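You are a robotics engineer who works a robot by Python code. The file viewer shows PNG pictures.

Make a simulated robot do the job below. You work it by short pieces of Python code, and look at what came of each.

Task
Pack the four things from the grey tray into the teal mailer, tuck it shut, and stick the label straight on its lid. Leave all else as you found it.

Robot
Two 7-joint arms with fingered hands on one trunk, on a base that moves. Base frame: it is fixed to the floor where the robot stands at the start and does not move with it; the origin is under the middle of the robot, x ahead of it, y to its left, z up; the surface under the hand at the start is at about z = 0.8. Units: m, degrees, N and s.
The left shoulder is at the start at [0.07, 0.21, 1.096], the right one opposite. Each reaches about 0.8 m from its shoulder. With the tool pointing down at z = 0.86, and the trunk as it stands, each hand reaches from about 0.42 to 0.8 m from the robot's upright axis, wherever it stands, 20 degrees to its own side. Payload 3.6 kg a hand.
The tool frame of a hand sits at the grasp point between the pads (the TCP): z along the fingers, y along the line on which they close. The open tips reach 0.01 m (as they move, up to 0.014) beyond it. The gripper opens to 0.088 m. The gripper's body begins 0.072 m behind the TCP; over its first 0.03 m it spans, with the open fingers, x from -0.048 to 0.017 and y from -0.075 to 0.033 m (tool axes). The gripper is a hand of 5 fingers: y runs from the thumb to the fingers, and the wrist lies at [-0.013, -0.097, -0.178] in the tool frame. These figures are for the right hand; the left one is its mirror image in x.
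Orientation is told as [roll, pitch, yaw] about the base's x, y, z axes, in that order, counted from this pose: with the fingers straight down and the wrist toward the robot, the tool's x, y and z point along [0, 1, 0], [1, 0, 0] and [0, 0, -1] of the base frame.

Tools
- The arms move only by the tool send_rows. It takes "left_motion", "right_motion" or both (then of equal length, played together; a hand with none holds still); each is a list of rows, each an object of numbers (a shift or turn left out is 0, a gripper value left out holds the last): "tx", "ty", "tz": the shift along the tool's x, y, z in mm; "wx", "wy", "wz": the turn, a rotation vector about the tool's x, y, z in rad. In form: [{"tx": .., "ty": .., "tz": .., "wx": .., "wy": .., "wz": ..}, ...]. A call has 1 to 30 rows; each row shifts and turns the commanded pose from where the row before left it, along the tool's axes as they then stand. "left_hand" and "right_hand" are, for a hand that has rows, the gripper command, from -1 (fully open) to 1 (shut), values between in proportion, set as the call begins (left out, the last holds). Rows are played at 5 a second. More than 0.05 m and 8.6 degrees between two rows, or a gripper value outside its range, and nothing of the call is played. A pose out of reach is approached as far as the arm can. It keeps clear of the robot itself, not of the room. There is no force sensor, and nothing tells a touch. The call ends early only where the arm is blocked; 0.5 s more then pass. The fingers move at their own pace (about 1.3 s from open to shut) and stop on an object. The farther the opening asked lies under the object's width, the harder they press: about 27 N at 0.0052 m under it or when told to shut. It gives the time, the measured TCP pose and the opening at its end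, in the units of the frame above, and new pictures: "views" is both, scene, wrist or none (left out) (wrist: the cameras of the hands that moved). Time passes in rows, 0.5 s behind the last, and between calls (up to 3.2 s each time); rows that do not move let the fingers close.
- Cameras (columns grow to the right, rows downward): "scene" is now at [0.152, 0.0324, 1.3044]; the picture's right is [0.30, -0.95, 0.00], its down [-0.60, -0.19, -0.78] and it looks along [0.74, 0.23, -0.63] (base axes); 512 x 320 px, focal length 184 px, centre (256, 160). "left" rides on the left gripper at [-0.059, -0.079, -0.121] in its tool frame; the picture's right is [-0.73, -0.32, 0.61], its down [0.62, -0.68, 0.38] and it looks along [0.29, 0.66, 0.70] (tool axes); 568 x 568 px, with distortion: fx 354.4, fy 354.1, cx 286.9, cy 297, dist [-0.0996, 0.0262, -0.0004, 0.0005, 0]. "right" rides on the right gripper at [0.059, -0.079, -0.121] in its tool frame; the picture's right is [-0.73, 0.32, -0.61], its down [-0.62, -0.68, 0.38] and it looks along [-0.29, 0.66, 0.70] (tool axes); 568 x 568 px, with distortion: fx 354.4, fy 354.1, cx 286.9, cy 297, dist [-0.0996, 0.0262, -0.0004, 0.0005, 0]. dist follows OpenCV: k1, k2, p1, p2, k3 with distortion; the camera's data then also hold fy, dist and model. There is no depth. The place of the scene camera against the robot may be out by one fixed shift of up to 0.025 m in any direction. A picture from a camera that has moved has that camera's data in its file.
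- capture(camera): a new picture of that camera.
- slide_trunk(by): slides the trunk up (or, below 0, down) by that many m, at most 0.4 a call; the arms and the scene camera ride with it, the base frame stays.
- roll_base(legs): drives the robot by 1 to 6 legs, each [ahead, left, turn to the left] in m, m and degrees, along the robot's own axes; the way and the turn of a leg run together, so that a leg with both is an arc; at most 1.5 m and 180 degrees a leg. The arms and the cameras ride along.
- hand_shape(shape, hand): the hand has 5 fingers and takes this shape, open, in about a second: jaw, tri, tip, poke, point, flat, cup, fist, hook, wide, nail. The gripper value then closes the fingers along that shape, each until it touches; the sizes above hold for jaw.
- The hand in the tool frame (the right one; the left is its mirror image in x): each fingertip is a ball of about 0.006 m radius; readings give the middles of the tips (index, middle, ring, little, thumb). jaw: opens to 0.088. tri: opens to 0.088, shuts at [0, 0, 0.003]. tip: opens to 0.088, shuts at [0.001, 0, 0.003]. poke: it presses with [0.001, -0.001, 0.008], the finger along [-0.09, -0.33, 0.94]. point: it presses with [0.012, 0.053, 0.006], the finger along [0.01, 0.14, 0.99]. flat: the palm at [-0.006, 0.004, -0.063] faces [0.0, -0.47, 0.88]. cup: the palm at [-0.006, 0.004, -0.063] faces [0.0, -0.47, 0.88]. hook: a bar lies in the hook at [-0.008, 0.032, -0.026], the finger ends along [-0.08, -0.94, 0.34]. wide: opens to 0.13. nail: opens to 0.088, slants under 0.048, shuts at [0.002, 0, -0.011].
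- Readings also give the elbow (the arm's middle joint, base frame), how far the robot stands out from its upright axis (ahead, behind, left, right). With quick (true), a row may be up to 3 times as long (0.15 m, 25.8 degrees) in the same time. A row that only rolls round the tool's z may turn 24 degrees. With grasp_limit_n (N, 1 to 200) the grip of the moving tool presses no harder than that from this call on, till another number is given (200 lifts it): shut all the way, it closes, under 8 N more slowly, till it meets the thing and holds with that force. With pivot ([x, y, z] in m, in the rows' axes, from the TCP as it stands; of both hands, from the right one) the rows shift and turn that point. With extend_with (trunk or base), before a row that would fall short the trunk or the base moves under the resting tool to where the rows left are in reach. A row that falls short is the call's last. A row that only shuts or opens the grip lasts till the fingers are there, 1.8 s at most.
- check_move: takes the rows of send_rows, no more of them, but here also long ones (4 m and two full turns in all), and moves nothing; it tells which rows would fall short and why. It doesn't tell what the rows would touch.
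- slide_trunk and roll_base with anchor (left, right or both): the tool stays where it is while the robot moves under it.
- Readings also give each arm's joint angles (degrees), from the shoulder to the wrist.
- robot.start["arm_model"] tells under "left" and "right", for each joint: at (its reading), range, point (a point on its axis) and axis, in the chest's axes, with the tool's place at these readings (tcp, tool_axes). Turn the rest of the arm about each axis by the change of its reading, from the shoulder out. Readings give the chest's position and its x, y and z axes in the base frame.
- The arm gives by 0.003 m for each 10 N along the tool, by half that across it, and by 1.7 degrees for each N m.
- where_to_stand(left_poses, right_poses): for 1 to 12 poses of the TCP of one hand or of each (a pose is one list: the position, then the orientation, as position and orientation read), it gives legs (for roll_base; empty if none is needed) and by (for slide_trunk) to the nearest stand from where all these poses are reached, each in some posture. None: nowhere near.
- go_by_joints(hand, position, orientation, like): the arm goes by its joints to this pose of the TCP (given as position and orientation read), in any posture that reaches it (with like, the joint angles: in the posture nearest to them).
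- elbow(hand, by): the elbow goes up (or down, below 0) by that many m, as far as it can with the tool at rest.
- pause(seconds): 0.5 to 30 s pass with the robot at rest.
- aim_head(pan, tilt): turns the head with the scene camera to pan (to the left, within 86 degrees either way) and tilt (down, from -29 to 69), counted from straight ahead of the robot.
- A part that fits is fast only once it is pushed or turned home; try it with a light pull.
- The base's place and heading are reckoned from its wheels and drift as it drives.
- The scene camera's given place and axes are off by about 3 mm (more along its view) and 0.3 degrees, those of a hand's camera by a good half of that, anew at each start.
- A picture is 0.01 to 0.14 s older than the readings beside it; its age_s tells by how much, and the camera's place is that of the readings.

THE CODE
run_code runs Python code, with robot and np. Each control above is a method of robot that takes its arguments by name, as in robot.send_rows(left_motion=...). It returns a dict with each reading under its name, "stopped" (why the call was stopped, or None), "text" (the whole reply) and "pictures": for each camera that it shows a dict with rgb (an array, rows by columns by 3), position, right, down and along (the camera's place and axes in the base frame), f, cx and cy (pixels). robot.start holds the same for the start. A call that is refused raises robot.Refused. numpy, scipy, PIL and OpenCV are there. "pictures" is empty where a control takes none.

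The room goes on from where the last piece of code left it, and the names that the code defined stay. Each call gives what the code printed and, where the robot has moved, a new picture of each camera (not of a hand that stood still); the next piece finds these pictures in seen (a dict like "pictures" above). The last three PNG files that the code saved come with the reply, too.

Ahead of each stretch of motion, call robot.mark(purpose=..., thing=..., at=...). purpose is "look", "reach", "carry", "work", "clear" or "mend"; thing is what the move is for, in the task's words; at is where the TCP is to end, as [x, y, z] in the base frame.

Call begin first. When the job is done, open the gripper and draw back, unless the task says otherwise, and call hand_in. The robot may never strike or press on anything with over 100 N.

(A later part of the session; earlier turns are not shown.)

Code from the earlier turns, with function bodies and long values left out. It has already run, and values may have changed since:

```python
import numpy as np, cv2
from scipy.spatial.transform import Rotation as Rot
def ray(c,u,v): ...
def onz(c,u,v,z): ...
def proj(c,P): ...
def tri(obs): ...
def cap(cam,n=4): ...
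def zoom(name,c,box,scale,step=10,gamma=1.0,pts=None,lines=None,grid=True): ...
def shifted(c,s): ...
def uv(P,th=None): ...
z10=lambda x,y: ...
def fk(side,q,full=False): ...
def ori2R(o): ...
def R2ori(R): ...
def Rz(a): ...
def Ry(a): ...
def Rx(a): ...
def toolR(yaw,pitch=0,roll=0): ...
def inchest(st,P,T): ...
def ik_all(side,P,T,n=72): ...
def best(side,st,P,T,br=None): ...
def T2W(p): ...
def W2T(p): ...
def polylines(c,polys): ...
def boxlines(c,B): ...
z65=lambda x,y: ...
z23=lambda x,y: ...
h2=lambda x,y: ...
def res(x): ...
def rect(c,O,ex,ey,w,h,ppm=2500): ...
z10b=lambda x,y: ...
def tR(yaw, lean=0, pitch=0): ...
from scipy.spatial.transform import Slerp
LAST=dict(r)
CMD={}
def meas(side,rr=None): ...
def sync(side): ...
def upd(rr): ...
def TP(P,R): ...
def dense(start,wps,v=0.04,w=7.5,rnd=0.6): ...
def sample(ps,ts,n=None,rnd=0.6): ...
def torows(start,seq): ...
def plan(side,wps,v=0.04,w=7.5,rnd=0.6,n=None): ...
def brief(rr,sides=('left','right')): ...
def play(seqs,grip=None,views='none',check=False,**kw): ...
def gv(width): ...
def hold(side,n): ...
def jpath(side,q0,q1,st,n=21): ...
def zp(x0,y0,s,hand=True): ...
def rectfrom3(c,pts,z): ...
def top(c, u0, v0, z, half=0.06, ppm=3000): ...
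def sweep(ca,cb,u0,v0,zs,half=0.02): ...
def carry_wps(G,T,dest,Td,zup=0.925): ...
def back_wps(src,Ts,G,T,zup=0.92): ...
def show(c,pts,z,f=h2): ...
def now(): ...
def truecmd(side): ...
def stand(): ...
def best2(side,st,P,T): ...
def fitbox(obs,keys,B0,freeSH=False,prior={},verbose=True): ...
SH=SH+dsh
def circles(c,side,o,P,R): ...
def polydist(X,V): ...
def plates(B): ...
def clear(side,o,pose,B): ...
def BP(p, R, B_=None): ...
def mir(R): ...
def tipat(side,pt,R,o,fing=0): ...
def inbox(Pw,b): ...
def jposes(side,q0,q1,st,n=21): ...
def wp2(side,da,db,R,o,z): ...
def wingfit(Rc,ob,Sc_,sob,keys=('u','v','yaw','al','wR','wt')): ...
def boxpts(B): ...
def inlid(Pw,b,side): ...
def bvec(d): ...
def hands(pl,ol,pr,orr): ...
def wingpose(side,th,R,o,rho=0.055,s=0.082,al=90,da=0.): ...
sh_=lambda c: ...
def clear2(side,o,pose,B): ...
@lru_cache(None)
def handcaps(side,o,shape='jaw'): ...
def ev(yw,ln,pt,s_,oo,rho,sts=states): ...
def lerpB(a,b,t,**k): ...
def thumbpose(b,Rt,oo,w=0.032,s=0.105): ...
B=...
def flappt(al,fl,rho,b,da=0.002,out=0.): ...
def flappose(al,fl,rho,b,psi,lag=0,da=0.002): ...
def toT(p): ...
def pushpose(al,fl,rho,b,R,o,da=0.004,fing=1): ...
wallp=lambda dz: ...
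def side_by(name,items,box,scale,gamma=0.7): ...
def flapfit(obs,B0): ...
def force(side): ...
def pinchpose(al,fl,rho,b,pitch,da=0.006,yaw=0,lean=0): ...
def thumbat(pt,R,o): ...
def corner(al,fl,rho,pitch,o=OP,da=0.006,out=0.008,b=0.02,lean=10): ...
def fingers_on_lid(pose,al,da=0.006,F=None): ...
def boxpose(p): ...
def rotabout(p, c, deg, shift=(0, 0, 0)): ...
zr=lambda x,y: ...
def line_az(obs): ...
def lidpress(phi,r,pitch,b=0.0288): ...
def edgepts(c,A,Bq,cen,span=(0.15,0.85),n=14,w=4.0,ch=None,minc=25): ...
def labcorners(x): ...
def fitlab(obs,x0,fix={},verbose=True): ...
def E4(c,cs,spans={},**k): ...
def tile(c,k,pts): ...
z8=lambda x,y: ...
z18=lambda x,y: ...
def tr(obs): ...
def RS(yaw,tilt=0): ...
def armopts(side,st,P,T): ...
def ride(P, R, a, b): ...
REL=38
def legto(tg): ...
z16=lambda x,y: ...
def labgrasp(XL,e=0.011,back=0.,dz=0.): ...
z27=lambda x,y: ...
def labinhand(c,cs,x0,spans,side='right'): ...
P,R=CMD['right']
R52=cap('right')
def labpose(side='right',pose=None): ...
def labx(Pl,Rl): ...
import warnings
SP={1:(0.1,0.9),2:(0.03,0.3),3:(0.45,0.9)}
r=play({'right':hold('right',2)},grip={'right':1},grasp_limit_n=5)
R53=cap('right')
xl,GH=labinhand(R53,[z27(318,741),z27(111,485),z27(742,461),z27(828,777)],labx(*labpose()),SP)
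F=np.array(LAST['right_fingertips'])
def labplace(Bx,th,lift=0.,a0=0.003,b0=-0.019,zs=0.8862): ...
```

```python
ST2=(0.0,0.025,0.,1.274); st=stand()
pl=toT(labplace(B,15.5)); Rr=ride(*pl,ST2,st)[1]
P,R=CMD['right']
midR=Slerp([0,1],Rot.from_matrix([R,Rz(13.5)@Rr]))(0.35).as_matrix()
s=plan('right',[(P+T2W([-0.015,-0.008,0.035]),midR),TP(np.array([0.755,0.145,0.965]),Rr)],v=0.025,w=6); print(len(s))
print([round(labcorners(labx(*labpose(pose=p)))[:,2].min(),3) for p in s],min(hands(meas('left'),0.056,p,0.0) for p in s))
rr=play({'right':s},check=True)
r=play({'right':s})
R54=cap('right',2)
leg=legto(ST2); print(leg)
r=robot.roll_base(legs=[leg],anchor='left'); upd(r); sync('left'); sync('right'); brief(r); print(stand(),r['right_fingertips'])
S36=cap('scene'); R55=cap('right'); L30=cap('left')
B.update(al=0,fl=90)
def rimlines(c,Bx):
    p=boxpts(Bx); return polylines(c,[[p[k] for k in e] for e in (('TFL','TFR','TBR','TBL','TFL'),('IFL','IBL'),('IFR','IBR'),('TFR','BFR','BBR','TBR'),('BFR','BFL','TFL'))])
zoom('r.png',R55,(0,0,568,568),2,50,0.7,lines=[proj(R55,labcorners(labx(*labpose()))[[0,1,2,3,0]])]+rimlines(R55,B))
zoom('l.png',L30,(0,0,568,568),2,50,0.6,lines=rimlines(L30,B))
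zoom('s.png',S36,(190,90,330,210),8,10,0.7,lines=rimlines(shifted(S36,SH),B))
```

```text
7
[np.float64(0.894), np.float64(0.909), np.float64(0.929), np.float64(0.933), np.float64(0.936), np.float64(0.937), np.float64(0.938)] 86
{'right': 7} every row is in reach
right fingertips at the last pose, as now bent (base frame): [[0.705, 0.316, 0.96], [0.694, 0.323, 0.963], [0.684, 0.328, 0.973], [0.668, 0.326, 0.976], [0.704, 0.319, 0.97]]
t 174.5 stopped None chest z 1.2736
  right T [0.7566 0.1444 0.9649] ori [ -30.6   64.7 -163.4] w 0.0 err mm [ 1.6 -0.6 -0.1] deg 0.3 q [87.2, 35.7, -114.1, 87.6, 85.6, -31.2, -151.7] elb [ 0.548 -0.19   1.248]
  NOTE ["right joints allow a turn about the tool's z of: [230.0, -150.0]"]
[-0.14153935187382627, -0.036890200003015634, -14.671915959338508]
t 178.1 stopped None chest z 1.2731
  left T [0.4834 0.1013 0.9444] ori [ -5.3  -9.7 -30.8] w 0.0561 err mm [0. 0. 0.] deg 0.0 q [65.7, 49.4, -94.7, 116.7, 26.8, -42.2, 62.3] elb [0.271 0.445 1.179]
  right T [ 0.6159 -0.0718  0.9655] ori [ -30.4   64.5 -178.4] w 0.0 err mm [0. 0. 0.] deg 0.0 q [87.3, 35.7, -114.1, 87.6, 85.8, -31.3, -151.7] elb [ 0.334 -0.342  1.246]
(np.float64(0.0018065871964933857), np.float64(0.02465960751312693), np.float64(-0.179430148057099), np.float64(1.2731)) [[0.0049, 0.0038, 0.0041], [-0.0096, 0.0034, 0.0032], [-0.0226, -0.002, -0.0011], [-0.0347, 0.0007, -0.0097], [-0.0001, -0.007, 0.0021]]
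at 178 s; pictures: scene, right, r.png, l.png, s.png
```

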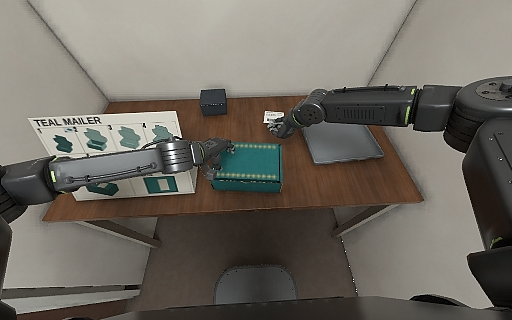

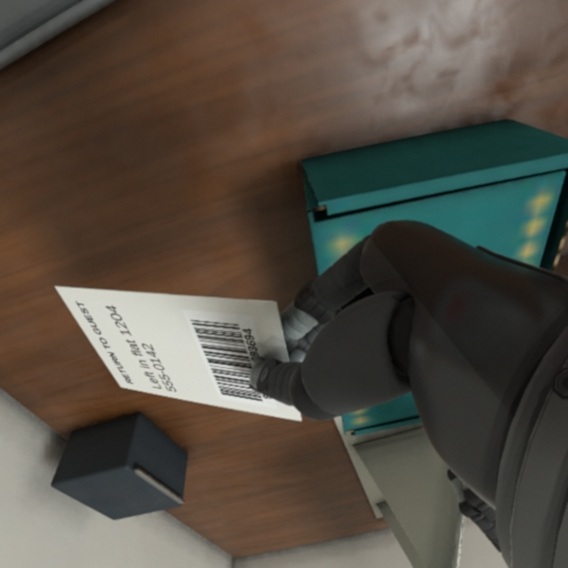

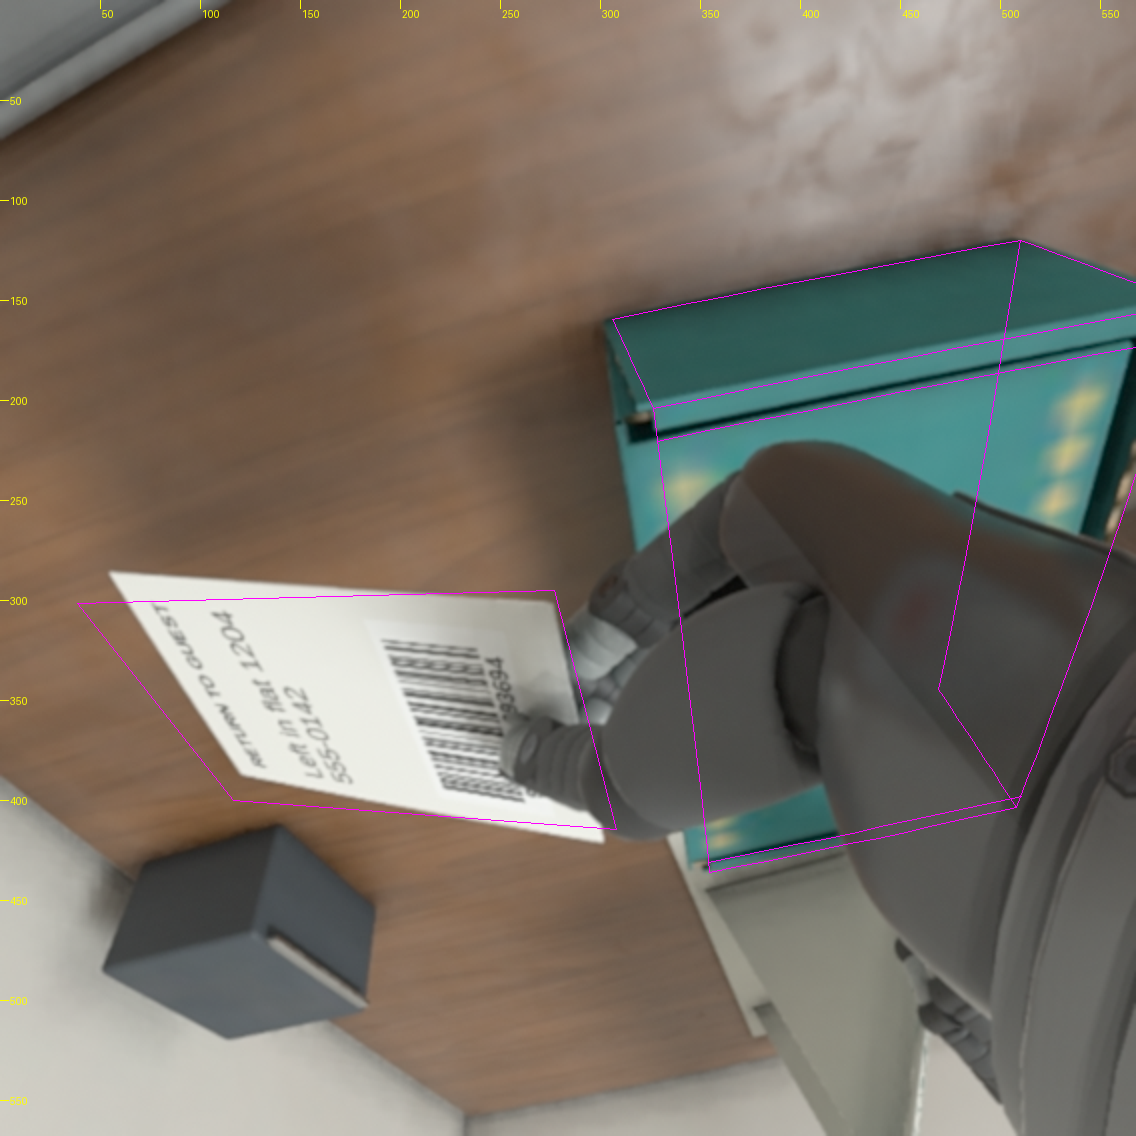

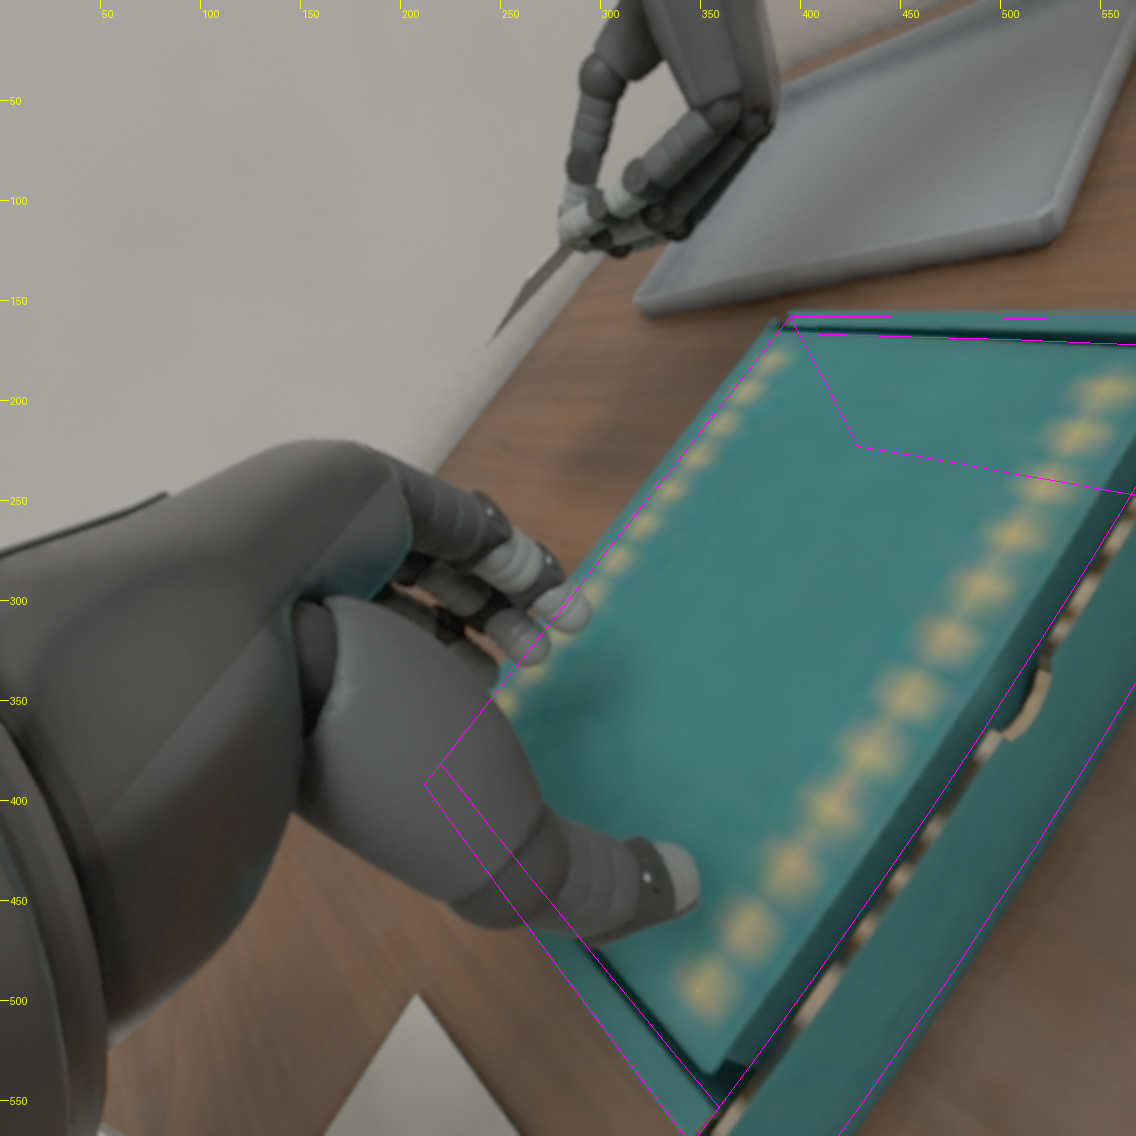

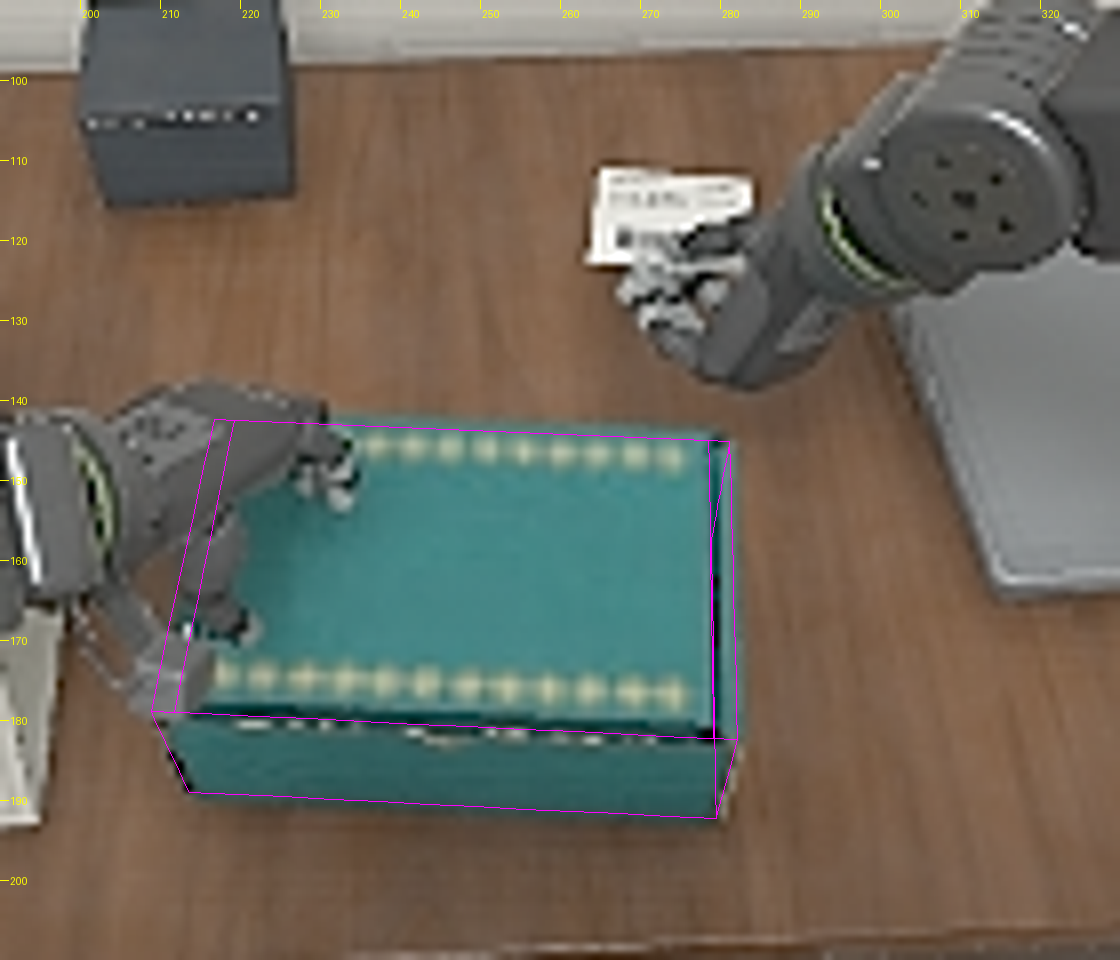

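```python
xl,GH=labinhand(R55,[h2(241,775),h2(108,571),h2(553,601),h2(604,843)],labx(*labpose()),SP)
F=np.array(LAST['right_fingertips']); print(((F-GH[0])@GH[1]+[0.0569,0,0]).round(4)); print(Rot.from_matrix(RS(REL).T.T@GH[1]).as_euler('ZYX',degrees=True))
OL=0.04
def lpress(a,z,b=-0.019,yaw=-84.5,pitch=0,lean=-4):
    R=tR(yaw,lean,pitch); return BP(np.array([a,b,z+0.006])-R@[-0.0025,0,0.003],R)
st=stand()
for th in (15,16,17):
    p=labplace(B,th,a0=0.006); X=handcaps('right',0.0); Wp=X[0]@p[1].T+p[0]; I=np.array([inbox(w,B) for w in Wp]); m=(I[:,0]>-0.09)&(I[:,1]>-0.13)
    print(th,W2T(p[0]).round(3),'low',(I[m,2]-X[1][m]).min().round(4),armopts('right',st,*toT(p))[:1])
for a in (0.056,0.0,-0.04):
    p=lpress(a,0.887); print(a,armopts('left',st,*toT(p)),clear('left',OL,p,B)['sheet'],hands(p,OL,labplace(B,16,a0=0.006),0.0))
hr=labplace(B,16,lift=0.014,a0=0.006); hl=lpress(0.058,0.887+0.04,b=-0.005)
sr=plan('right',[(hr[0]+T2W([0.015,-0.015,0.015]),hr[1]),hr],v=0.025,w=5)
P,R=CMD['left']; midR=Slerp([0,1],Rot.from_matrix([R,hl[1]]))(0.65).as_matrix()
sl=plan('left',[(T2W([0.555,0.105,0.955]),midR),hl],v=0.025,w=6)
n=max(len(sl),len(sr))+1; print(len(sl),len(sr)); sl=plan('left',[(T2W([0.555,0.105,0.955]),midR),hl],v=0.025,w=6,n=n); sr+=[sr[-1]]*(n-len(sr))
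for a_,b_ in zip(sl,sr):
    X=handcaps('left',OL); Wp=X[0]@a_[1].T+a_[0]; C=labcorners(labx(*labpose(pose=b_)))
    print(hands(a_,OL,b_,0.0),'label',round(1000*(polydist(Wp,C)-X[1]).min()),'sheet',clear('left',OL,a_,B)['sheet'],'labz',C[:,2].min().round(3))
rr=play({'left':sl,'right':sr},check=True)
```

```text
{0: 14, 1: 14, 2: 14, 3: 14}
[0.6645, -0.0765, 0.9481, -8.0827, 21.3835, 1.3852, 0.1137, 0.0762] rms 0.08
[[ 0.0111 -0.0037 -0.0057]
 [ 0.0012  0.007  -0.0057]
 [-0.01    0.0148 -0.0002]
 [-0.0244  0.0185 -0.0024]
 [ 0.0071 -0.0001  0.0051]]
[-1.4302 -3.7885  5.5466]
15 [0.465 0.017 0.913] low 0.8865 [([73, 33, -113, 114, 27, -48, -101], [0.33, -0.33, 1.18], 30, 308)]
16 [0.466 0.017 0.915] low 0.8889 [([74, 33, -113, 114, 29, -47, -102], [0.33, -0.33, 1.18], 30, 308)]
17 [0.466 0.016 0.916] low 0.8913 [([74, 33, -113, 114, 31, -47, -103], [0.33, -0.33, 1.19], 30, 308)]
0.056 [([76, 14, -105, 59, 122, -41, -66], [0.36, 0.28, 1.19], 37, 68), ([76, 14, -105, 59, -58, 41, 114], [0.36, 0.28, 1.19], 37, 68)] 91 73
0.0 [([74, 24, -102, 79, 103, -38, -48], [0.35, 0.33, 1.18], 43, 83), ([74, 24, -102, 79, -77, 38, 132], [0.35, 0.33, 1.18], 40, 83)] 96 23
-0.04 [([73, 28, -104, 91, 93, -35, -37], [0.34, 0.35, 1.19], 43, 102), ([81, 26, -114, 91, -78, 28, 141], [0.35, 0.34, 1.21], 31, 103)] 109 -4
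13 10
130 label 145 sheet 91 labz 0.926
116 label 126 sheet 90 labz 0.925
94 label 99 sheet 87 labz 0.923
77 label 74 sheet 83 labz 0.922
70 label 56 sheet 75 labz 0.92
71 label 50 sheet 65 labz 0.918
76 label 46 sheet 56 labz 0.916
84 label 44 sheet 44 labz 0.91
87 label 42 sheet 38 labz 0.902
81 label 34 sheet 41 labz 0.9
77 label 30 sheet 54 labz 0.9
77 label 26 sheet 72 labz 0.9
80 label 22 sheet 85 labz 0.9
80 label 21 sheet 87 labz 0.9
{'left': 14, 'right': 14} every row is in reach
left fingertips at the last pose, as now bent (base frame): [[0.551, 0.119, 0.932], [0.565, 0.122, 0.933], [0.578, 0.125, 0.938], [0.589, 0.128, 0.949], [0.541, 0.187, 0.933]]
right fingertips at the last pose, as now bent (base frame): [[0.455, 0.123, 0.922], [0.445, 0.132, 0.925], [0.434, 0.14, 0.933], [0.419, 0.141, 0.935], [0.454, 0.127, 0.933]]
at 178 s; pictures: scene
```

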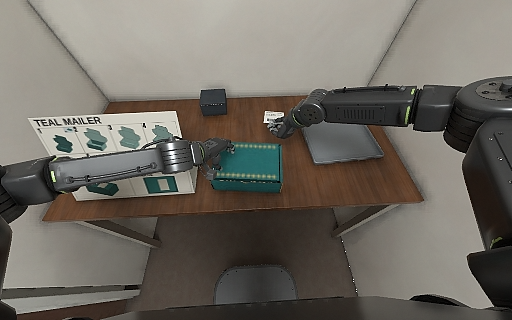

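```python
sl=plan('left',[(T2W([0.552,0.078,0.955]),midR),hl],v=0.025,w=6.5,n=12)
sr=plan('right',[(hr[0]+T2W([0.015,-0.015,0.015]),hr[1]),hr],v=0.025,w=5); sr+=[sr[-1]]*(12-len(sr))
print(min(hands(a_,OL,b_,0.0) for a_,b_ in zip(sl,sr)),min(clear('left',OL,a_,B)['sheet'] for a_ in sl))
robot.mark(purpose='carry',thing='the label',at=[float(x) for x in labplace(B,16,a0=0.006)[0]])
r=play({'left':sl,'right':sr},grip={'left':gv(OL),'right':1},grasp_limit_n=8)
print(r['right_fingertips'],r['left_fingertips'])
S37=cap('scene'); R56=cap('right'); L31=cap('left')
LCc=labcorners(labx(*labpose()))[[0,1,2,3,0]]
zoom('r.png',R56,(0,0,568,568),2,50,0.7,lines=[proj(R56,LCc)]+rimlines(R56,B))
zoom('l.png',L31,(0,0,568,568),2,50,0.6,lines=[proj(L31,LCc)]+rimlines(L31,B))
```

```text
56 51
t 181.4 stopped None chest z 1.2775
  left T [0.5693 0.021  0.9349] ori [  4.1  -0.2 -90.4] w 0.0399 err mm [ 0.2 -0.9 -1.3] deg 0.3 q [76.9, 18.8, -99.1, 64.7, 114.7, -45.7, -60.3] elb [0.363 0.306 1.202]
  right T [0.4658 0.0167 0.9276] ori [ -23.9   69.7 -169.9] w 0.0 err mm [ 0.2  0.2 -1. ] deg 0.3 q [73.1, 33.7, -110.8, 115.6, 29.9, -48.6, -103.7] elb [ 0.325 -0.336  1.187]
  NOTE ["left joints allow a turn about the tool's z of: [40.0, -20.0]", "right joints allow a turn about the tool's z of: [320.0, -60.0]"]
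[[0.0049, 0.0038, 0.0041], [-0.01, 0.0019, 0.0033], [-0.0222, -0.0018, -0.0007], [-0.0347, 0.0007, -0.0097], [0.0005, -0.0058, 0.0021]] [[-0.0053, 0.026, 0.0035], [0.0085, 0.0256, 0.0036], [0.023, 0.0274, 0.0007], [0.0354, 0.028, -0.0106], [0.0005, -0.0257, 0.0018]]
at 181 s; pictures: scene, right, left, r.png, l.png
```

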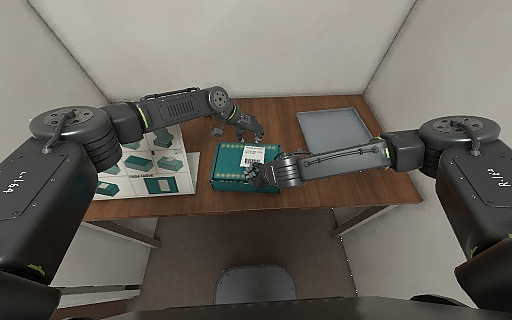

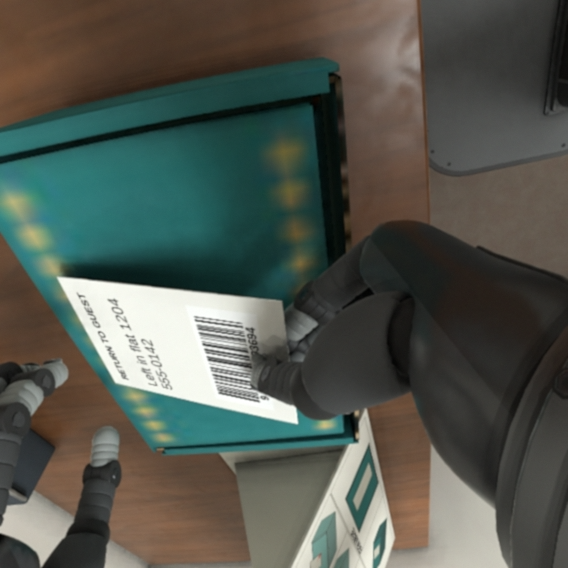

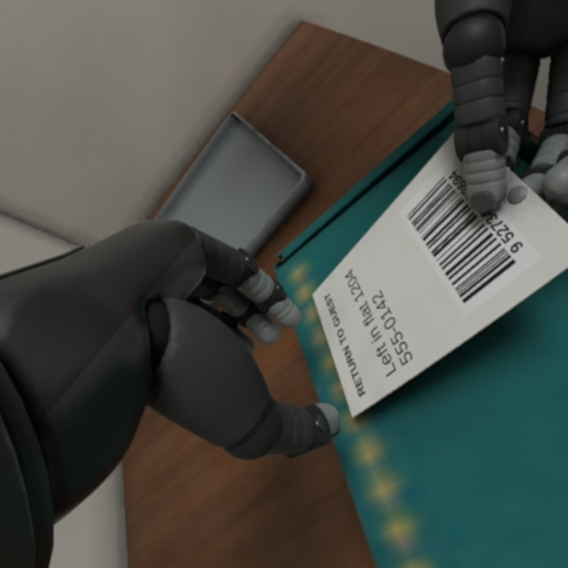

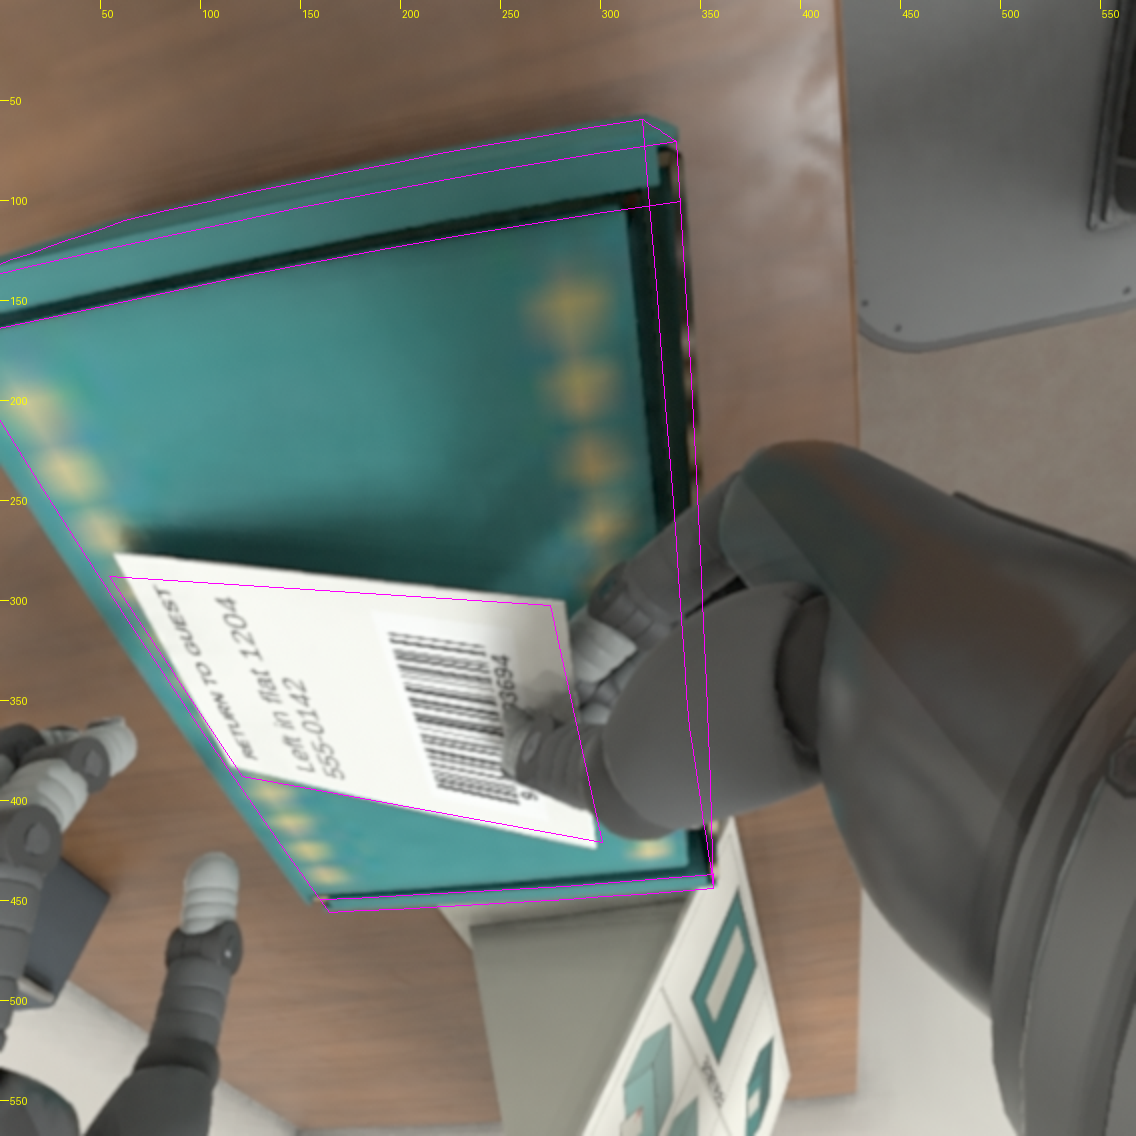

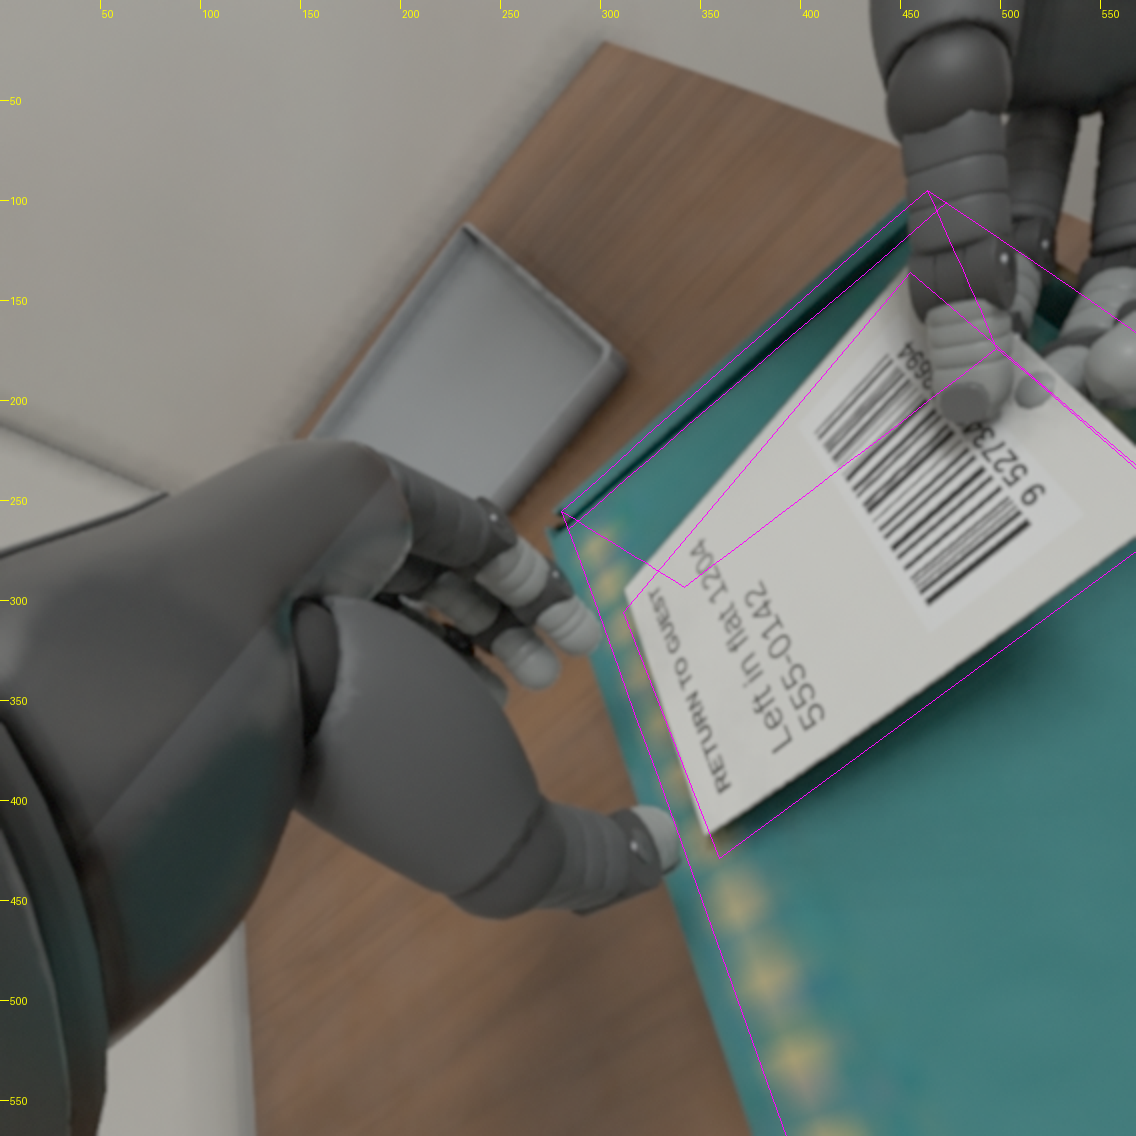

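```python
def lidz(a): return 0.8865+(a-0.085)*0.022
def onlid(c,px):
    z=0.885
    for _ in range(3): x=inbox(onz(c,*px,z),B); z=lidz(x[0])
    return x
def lineinfo(nm,X,ax):
    X=np.array(X); k=np.polyfit(X[:,ax],X[:,1-ax],1); print('  ',nm,'offset',round(np.polyval(k,0),4),'deg',round(np.degrees(np.arctan(k[0]))*(1 if ax==0 else -1),2),len(X))
def lidedges(c,ed,cen):
    for nm,(A,Bq,ax) in ed.items():
        pts=edgepts(c,h2(*A),h2(*Bq),np.array(h2(*cen)),(0,1),24,3,ch=1,minc=10)
        if len(pts)<6: pts=[np.array(h2(*A)),np.array(h2(*Bq))]
        lineinfo(nm,[onlid(c,p) for p in pts],ax)
print('R'); lidedges(R56,dict(right=((20,324),(600,211),0),front=((630,230),(655,510),1),left=((345,896),(680,866),0),back=((5,472),(305,895),1)),(300,450))
print('L'); lidedges(L31,dict(right=((570,526),(895,259),0),back=((552,535),(748,1130),1)),(900,900))
oR=(R56,E4(R56,[h2(229,766),h2(113,553),h2(565,601),h2(596,849)],SP,w=3),1)
oL=(L31,E4(L31,[h2(705,834),h2(625,591),h2(915,260),h2(1190,505)],{0:(0.1,0.9),1:(0.05,0.9),2:(0.5,0.75),3:(0.2,0.95)},w=3),1)
x0_=labx(*labpose())
def rel(x): return inbox(T2W(x[:3]),B).round(4),round(x[3]-B['yaw'],2),np.array([inbox(c,B) for c in labcorners(x)]).round(4).tolist()
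for nm,ob in (('R',[oR]),('L',[oL]),('both',[oR,oL])):
    x=fitlab(ob,x0_,{6:0.1137,7:0.0762}); print(nm,rel(x))
    if nm=='R': xR=x
    if nm=='L': xLf=x
```

```text
R
   right offset -0.1134 deg -0.18 24
   front offset -0.0678 deg -0.15 24
   left offset 0.11 deg -1.19 23
   back offset 0.0851 deg 0.36 24
L
   right offset -0.116 deg -0.25 24
   back offset 0.0871 deg -0.03 19
[0.515, 0.0102, 0.9153, -8.7649, 16.6315, 1.5244, 0.1137, 0.0762] rms 0.11
R (array([ 0.0078, -0.0221,  0.9153]), np.float64(-2.62), [[0.0642, 0.0135, 0.9], [0.0602, -0.0626, 0.8981], [-0.0487, -0.0576, 0.9306], [-0.0446, 0.0184, 0.9326]])
[0.5137, 0.011, 0.9187, -8.7113, 16.2925, 0.987, 0.1137, 0.0762] rms 0.05
L (array([ 0.0064, -0.0214,  0.9187]), np.float64(-2.57), [[0.0628, 0.0142, 0.9033], [0.059, -0.0619, 0.9021], [-0.05, -0.057, 0.934], [-0.0462, 0.0191, 0.9352]])
[0.5148, 0.0096, 0.916, -8.8735, 16.6009, 0.7281, 0.1137, 0.0762] rms 0.76
both (array([ 0.0076, -0.0227,  0.916 ]), np.float64(-2.73), [[0.064, 0.0127, 0.9002], [0.0601, -0.0634, 0.8993], [-0.0488, -0.0582, 0.9318], [-0.0449, 0.0179, 0.9327]])
at 181 s; pictures: none, as the robot has not moved
```

```python
P,R=meas('right'); xR[5]=1.25
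Pl=T2W(xR[:3]); Rl=Rz(13.5)@Rz(xR[3])@Ry(xR[4])@Rx(xR[5]); GH=(R.T@(Pl-P),R.T@Rl)
Bc=dict(B,yaw=B['yaw']-0.2)
t_=labplace(Bc,16,lift=-0.0002,a0=0.007,b0=-0.022,zs=0.886)
C=CMD['right']; tg=(C[0]+t_[0]-P,t_[1]@R.T@C[1]); print(W2T(t_[0]-P))
hl=lpress(0.056,0.888+0.011,b=-0.022,pitch=2)
sr=plan('right',[tg],v=0.006,w=2); sl=plan('left',[hl],v=0.012,n=len(sr)); print(len(sr))
r=play({'left':sl,'right':sr})
R57=cap('right'); L32=cap('left')
LCc=labcorners(labx(*labpose()))[[0,1,2,3,0]]
zoom('r.png',R57,(0,0,568,568),2,50,0.7,lines=[proj(R57,LCc)])
zoom('l.png',L32,(0,0,568,568),2,50,0.6,lines=[proj(L32,LCc)])
```

```text
[ 0.001  -0.0022 -0.0144]
5
t 183.0 stopped None chest z 1.2775
  left T [0.5661 0.0056 0.9073] ori [  3.9  -1.8 -90.5] w 0.0399 err mm [ 0.9  0.3 -0.9] deg 0.3 q [72.4, 16.0, -97.4, 60.5, 114.8, -44.0, -63.6] elb [0.36  0.288 1.179]
  right T [0.4677 0.0124 0.9121] ori [ -20.3   69.6 -163.6] w 0.0 err mm [ 1.1 -1.9 -2.2] deg 0.3 q [72.9, 33.3, -112.7, 113.3, 29.9, -45.9, -106.7] elb [ 0.327 -0.336  1.184]
  NOTE ["left joints allow a turn about the tool's z of: [30.0, -20.0]", "right joints allow a turn about the tool's z of: [320.0, -60.0]"]
at 183 s; pictures: scene, right, left, r.png, l.png
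```

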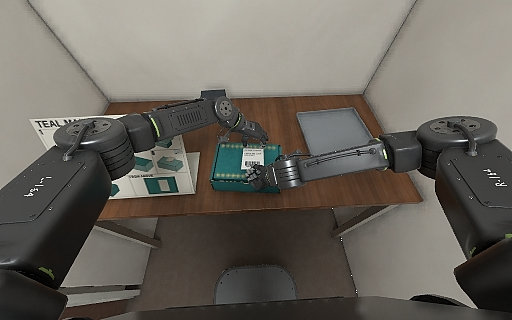

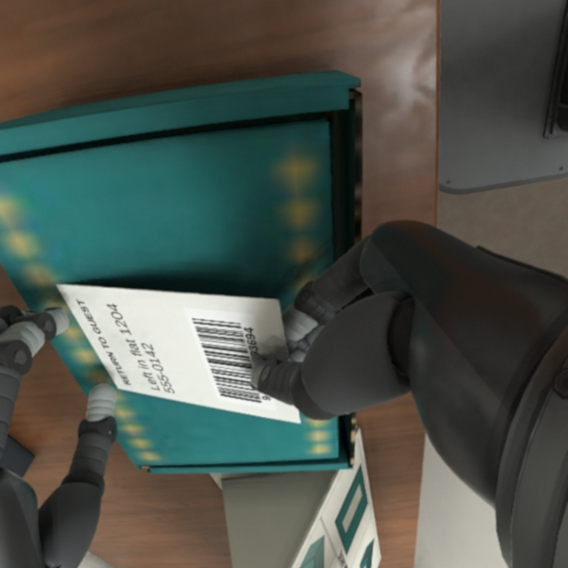

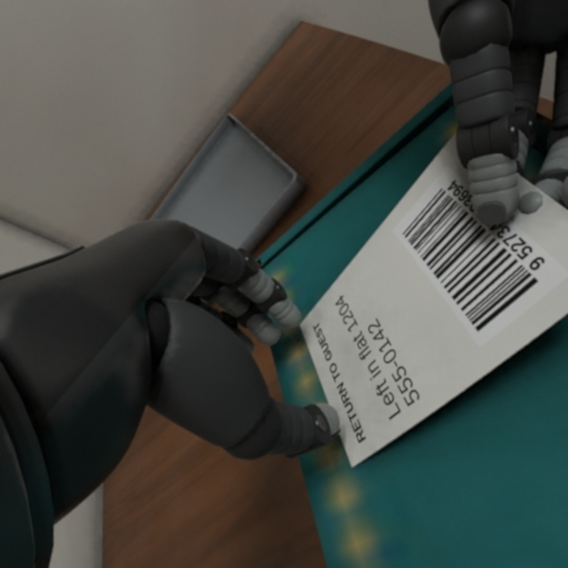

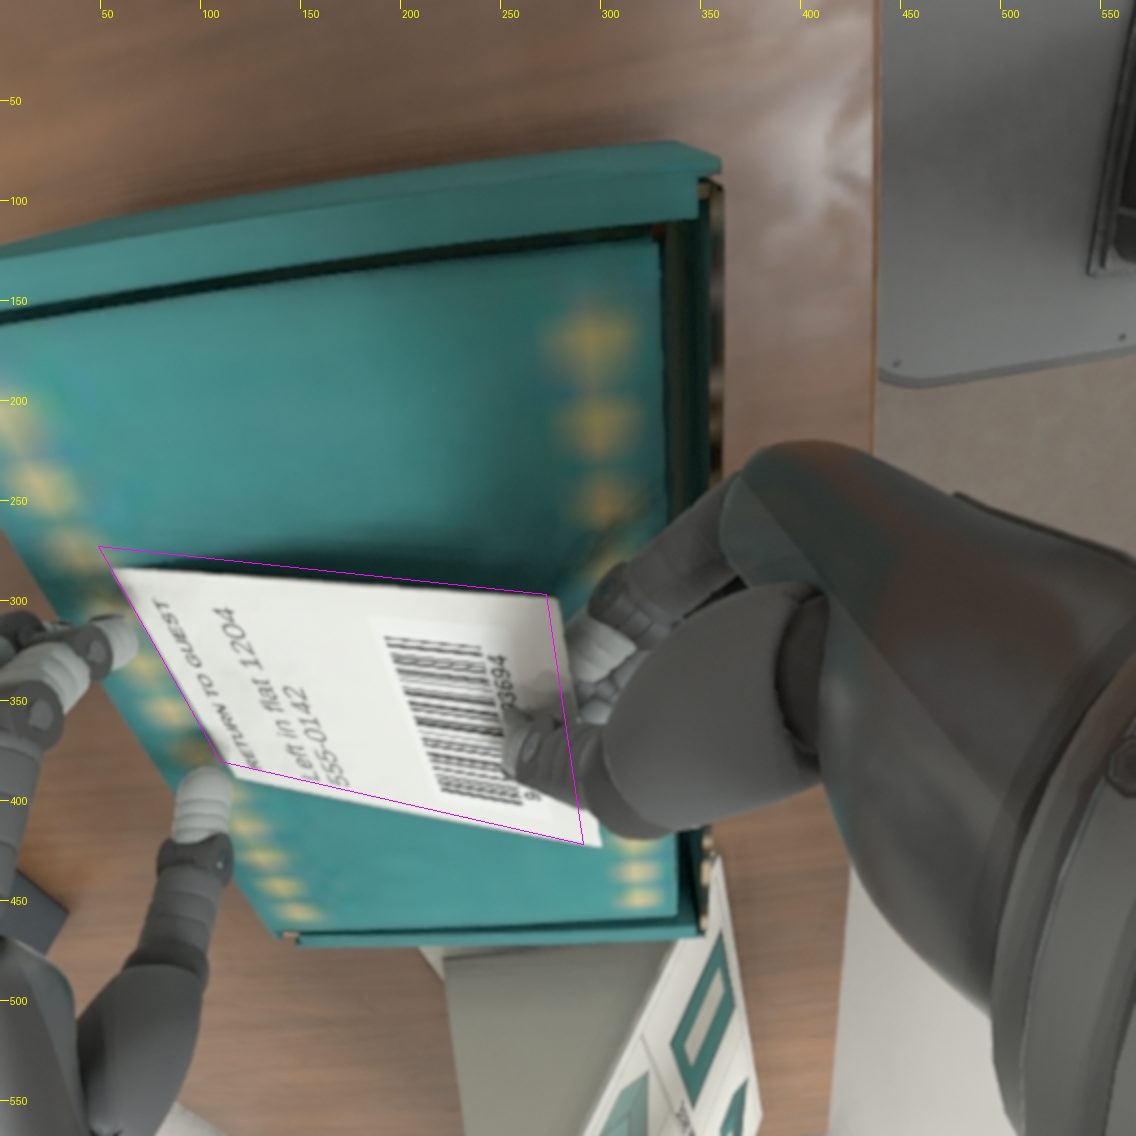

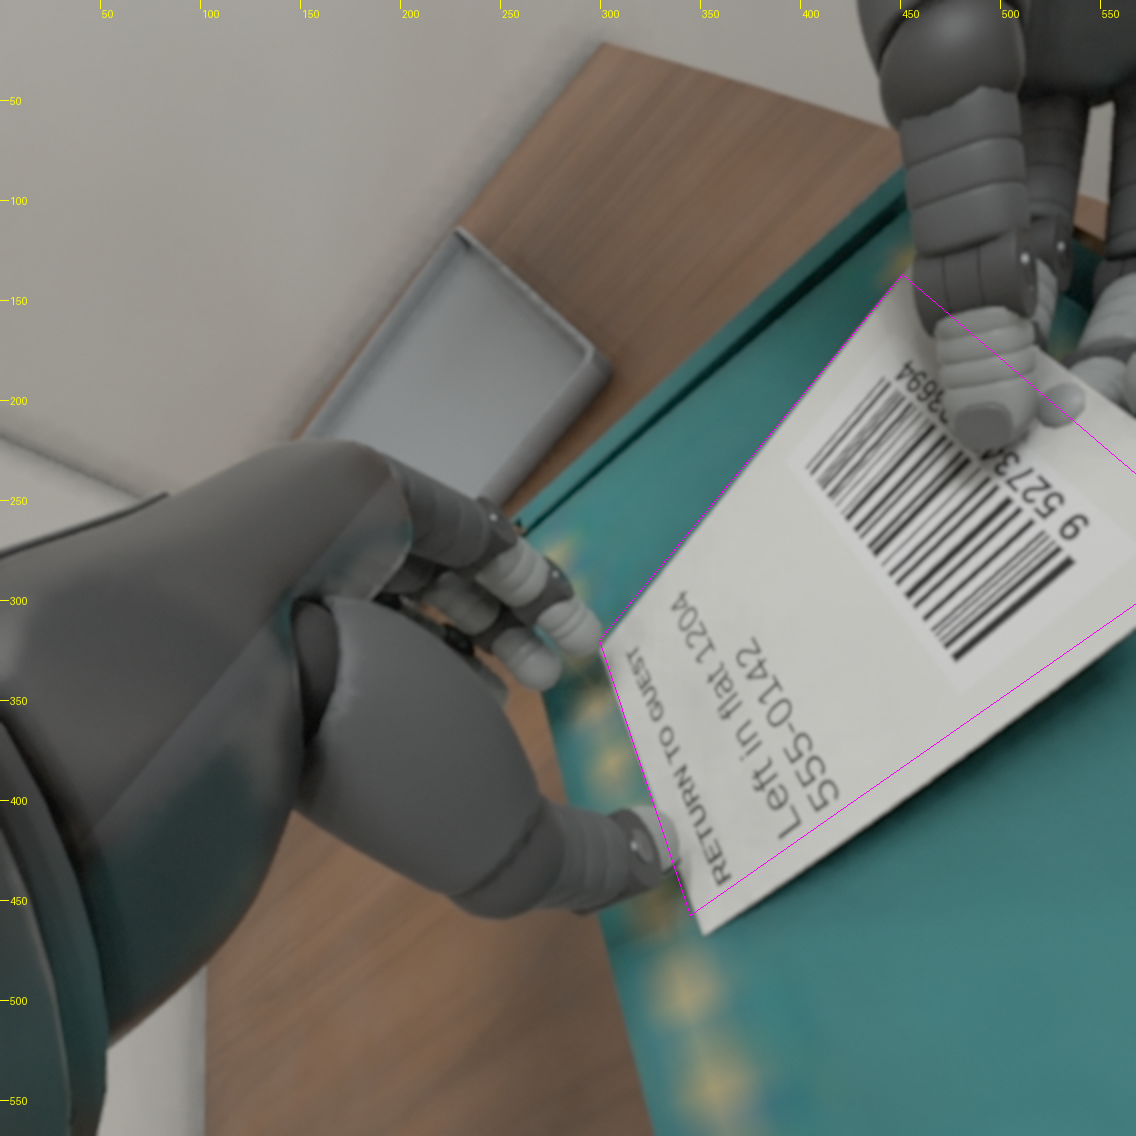

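```python
print('R'); lidedges(R57,dict(right=((10,322),(640,242),0),front=((660,260),(668,510),1),left=((310,931),(670,916),0),back=((150,762),(275,930),1)),(300,450))
print('L'); lidedges(L32,dict(right=((535,528),(895,212),0),back=((545,705),(650,1130),1)),(900,900))
oR=(R57,E4(R57,[h2(233,777),h2(111,567),h2(559,598),h2(602,848)],{0:(0.1,0.5),1:(0.1,0.9),2:(0.03,0.3),3:(0.3,0.9)},w=3),1)
oL=(L32,E4(L32,[h2(704,937),h2(600,648),h2(913,268),h2(1300,540)],{0:(0.45,0.9),1:(0.05,0.9),2:(0.36,0.55),3:(0.3,0.95)},w=3),1)
x0_=labx(*labpose())
for nm,ob in (('R',[oR]),('L',[oL])):
    x=fitlab(ob,x0_,{6:0.1137,7:0.0762}); print(nm,rel(x))
    if nm=='R': xR=x
    if nm=='L': xLf=x
for s in ('left','right'):
    P,R=meas(s); print(s,[inbox(P+R@np.array(f),B).round(4).tolist() for f in LAST[s+'_fingertips']],truecmd(s))
```

```text
R
   right offset -0.1139 deg -0.29 24
   front offset -0.0681 deg -0.19 24
   left offset 0.1083 deg -0.55 24
   back offset 0.0853 deg 1.05 14
L
   right offset -0.1162 deg 0.83 20
   back offset 0.0872 deg -0.17 10
[0.5152, 0.0117, 0.9004, -4.2924, 15.3602, 0.6665, 0.1137, 0.0762] rms 0.14
R (array([ 0.0078, -0.0206,  0.9004]), np.float64(1.85), [[0.0615, 0.0193, 0.8857], [0.0637, -0.0569, 0.8849], [-0.0459, -0.0604, 0.915], [-0.0481, 0.0157, 0.9159]])
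[0.5145, 0.0127, 0.9043, -4.4419, 15.4926, -0.1071, 0.1137, 0.0762] rms 0.13
L (array([ 0.007 , -0.0197,  0.9043]), np.float64(1.7), [[0.0606, 0.02, 0.889], [0.0629, -0.0562, 0.8892], [-0.0466, -0.0594, 0.9195], [-0.0489, 0.0167, 0.9194]])
left [[0.0566, -0.0477, 0.9043], [0.0703, -0.0459, 0.9051], [0.0847, -0.0462, 0.909], [0.0962, -0.0453, 0.9212], [0.0572, 0.0043, 0.9047]] [-0.0557 -0.6229  0.4021]
right [[-0.0349, -0.0275, 0.9082], [-0.0441, -0.0165, 0.91], [-0.0541, -0.0088, 0.9167], [-0.0692, -0.0058, 0.9188], [-0.0359, -0.0233, 0.9168]] [ 1.0186 -0.6876 -1.2637]
at 183 s; pictures: scene
```

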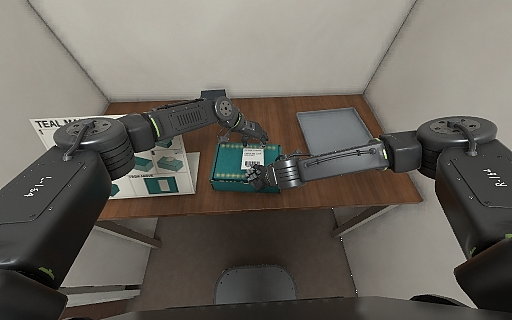

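```python
def yawabout(p,c,deg):
    X,R=boxpose(p); Q=Rz(deg); c=np.array(c,float); return BP(c+Q@(X-c),Q@R)
tg=yawabout(CMD['right'],[0.0626,-0.0188,0.886],-2.0); print(W2T(tg[0]-CMD['right'][0]))
P,R=CMD['left']
r=play({'right':plan('right',[tg],v=0.003,n=2)+[tg],'left':[(P+bvec([-0.001,0.001,-0.002]),R),(P+bvec([-0.002,0.002,-0.004]),R),(P+bvec([-0.002,0.002,-0.005]),R)]})
def relcheck(cR,cL,x0):
    out=[]
    for c,sp in ((cR,{0:(0.1,0.4),1:(0.15,0.9),2:(0.03,0.3),3:(0.3,0.85)}),(cL,{0:(0.45,0.75),1:(0.1,0.9),2:(0.36,0.55),3:(0.35,0.95)})):
        x=x0[len(out)]
        for w in (7,3):
            x=fitlab([(c,E4(c,proj(c,labcorners(x)),sp,w=w),1)],x,{6:0.1137,7:0.0762},verbose=(w==3))
        print(rel(x)); out.append(x)
    return out
R58=cap('right'); L33=cap('left')
xa=xR.copy(); xb=xLf.copy()
for x in (xa,xb): x[1]+=0.002; x[3]-=2
xR,xLf=relcheck(R58,L33,(xa,xb))
zoom('r.png',R58,(0,200,400,500),2.8,25,0.7,lines=[proj(R58,labcorners(xR)[[0,1,2,3,0]])])
zoom('l.png',L33,(200,100,568,500),2.8,25,0.6,lines=[proj(L33,labcorners(xLf)[[0,1,2,3,0]])])
```

```text
[0.0003 0.0036 0.    ]
t 184.0 stopped None chest z 1.2775
  right T [0.4688 0.0164 0.914 ] ori [ -20.2   69.8 -165.4] w 0.0 err mm [ 1.9 -1.5 -0.3] deg 0.4 q [71.9, 32.4, -111.7, 113.3, 28.6, -48.1, -104.4] elb [ 0.324 -0.327  1.183]
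  left T [0.5633 0.0069 0.9023] ori [  3.9  -1.8 -90.5] w 0.0399 err mm [-0.2 -0.6 -0.9] deg 0.3 q [71.9, 16.4, -97.3, 60.8, 114.6, -43.7, -63.9] elb [0.354 0.293 1.178]
  NOTE ["left joints allow a turn about the tool's z of: [30.0, -20.0]", "right joints allow a turn about the tool's z of: [320.0, -60.0]"]
[0.5173, 0.0132, 0.8994, -6.1256, 15.5143, 1.0651, 0.1137, 0.0762] rms 0.16
(array([ 0.0097, -0.0189,  0.8994]), np.float64(0.02), [[0.0646, 0.0192, 0.8849], [0.0643, -0.057, 0.8835], [-0.0453, -0.057, 0.9139], [-0.0449, 0.0192, 0.9153]])
[0.5142, 0.0138, 0.9047, -5.9497, 15.5231, 0.5183, 0.1137, 0.0762] rms 0.12
(array([ 0.0066, -0.0186,  0.9047]), np.float64(0.19), [[0.0613, 0.0196, 0.8898], [0.0614, -0.0566, 0.8891], [-0.0481, -0.0569, 0.9196], [-0.0482, 0.0193, 0.9202]])
at 184 s; pictures: scene, right, left, r.png, l.png
```

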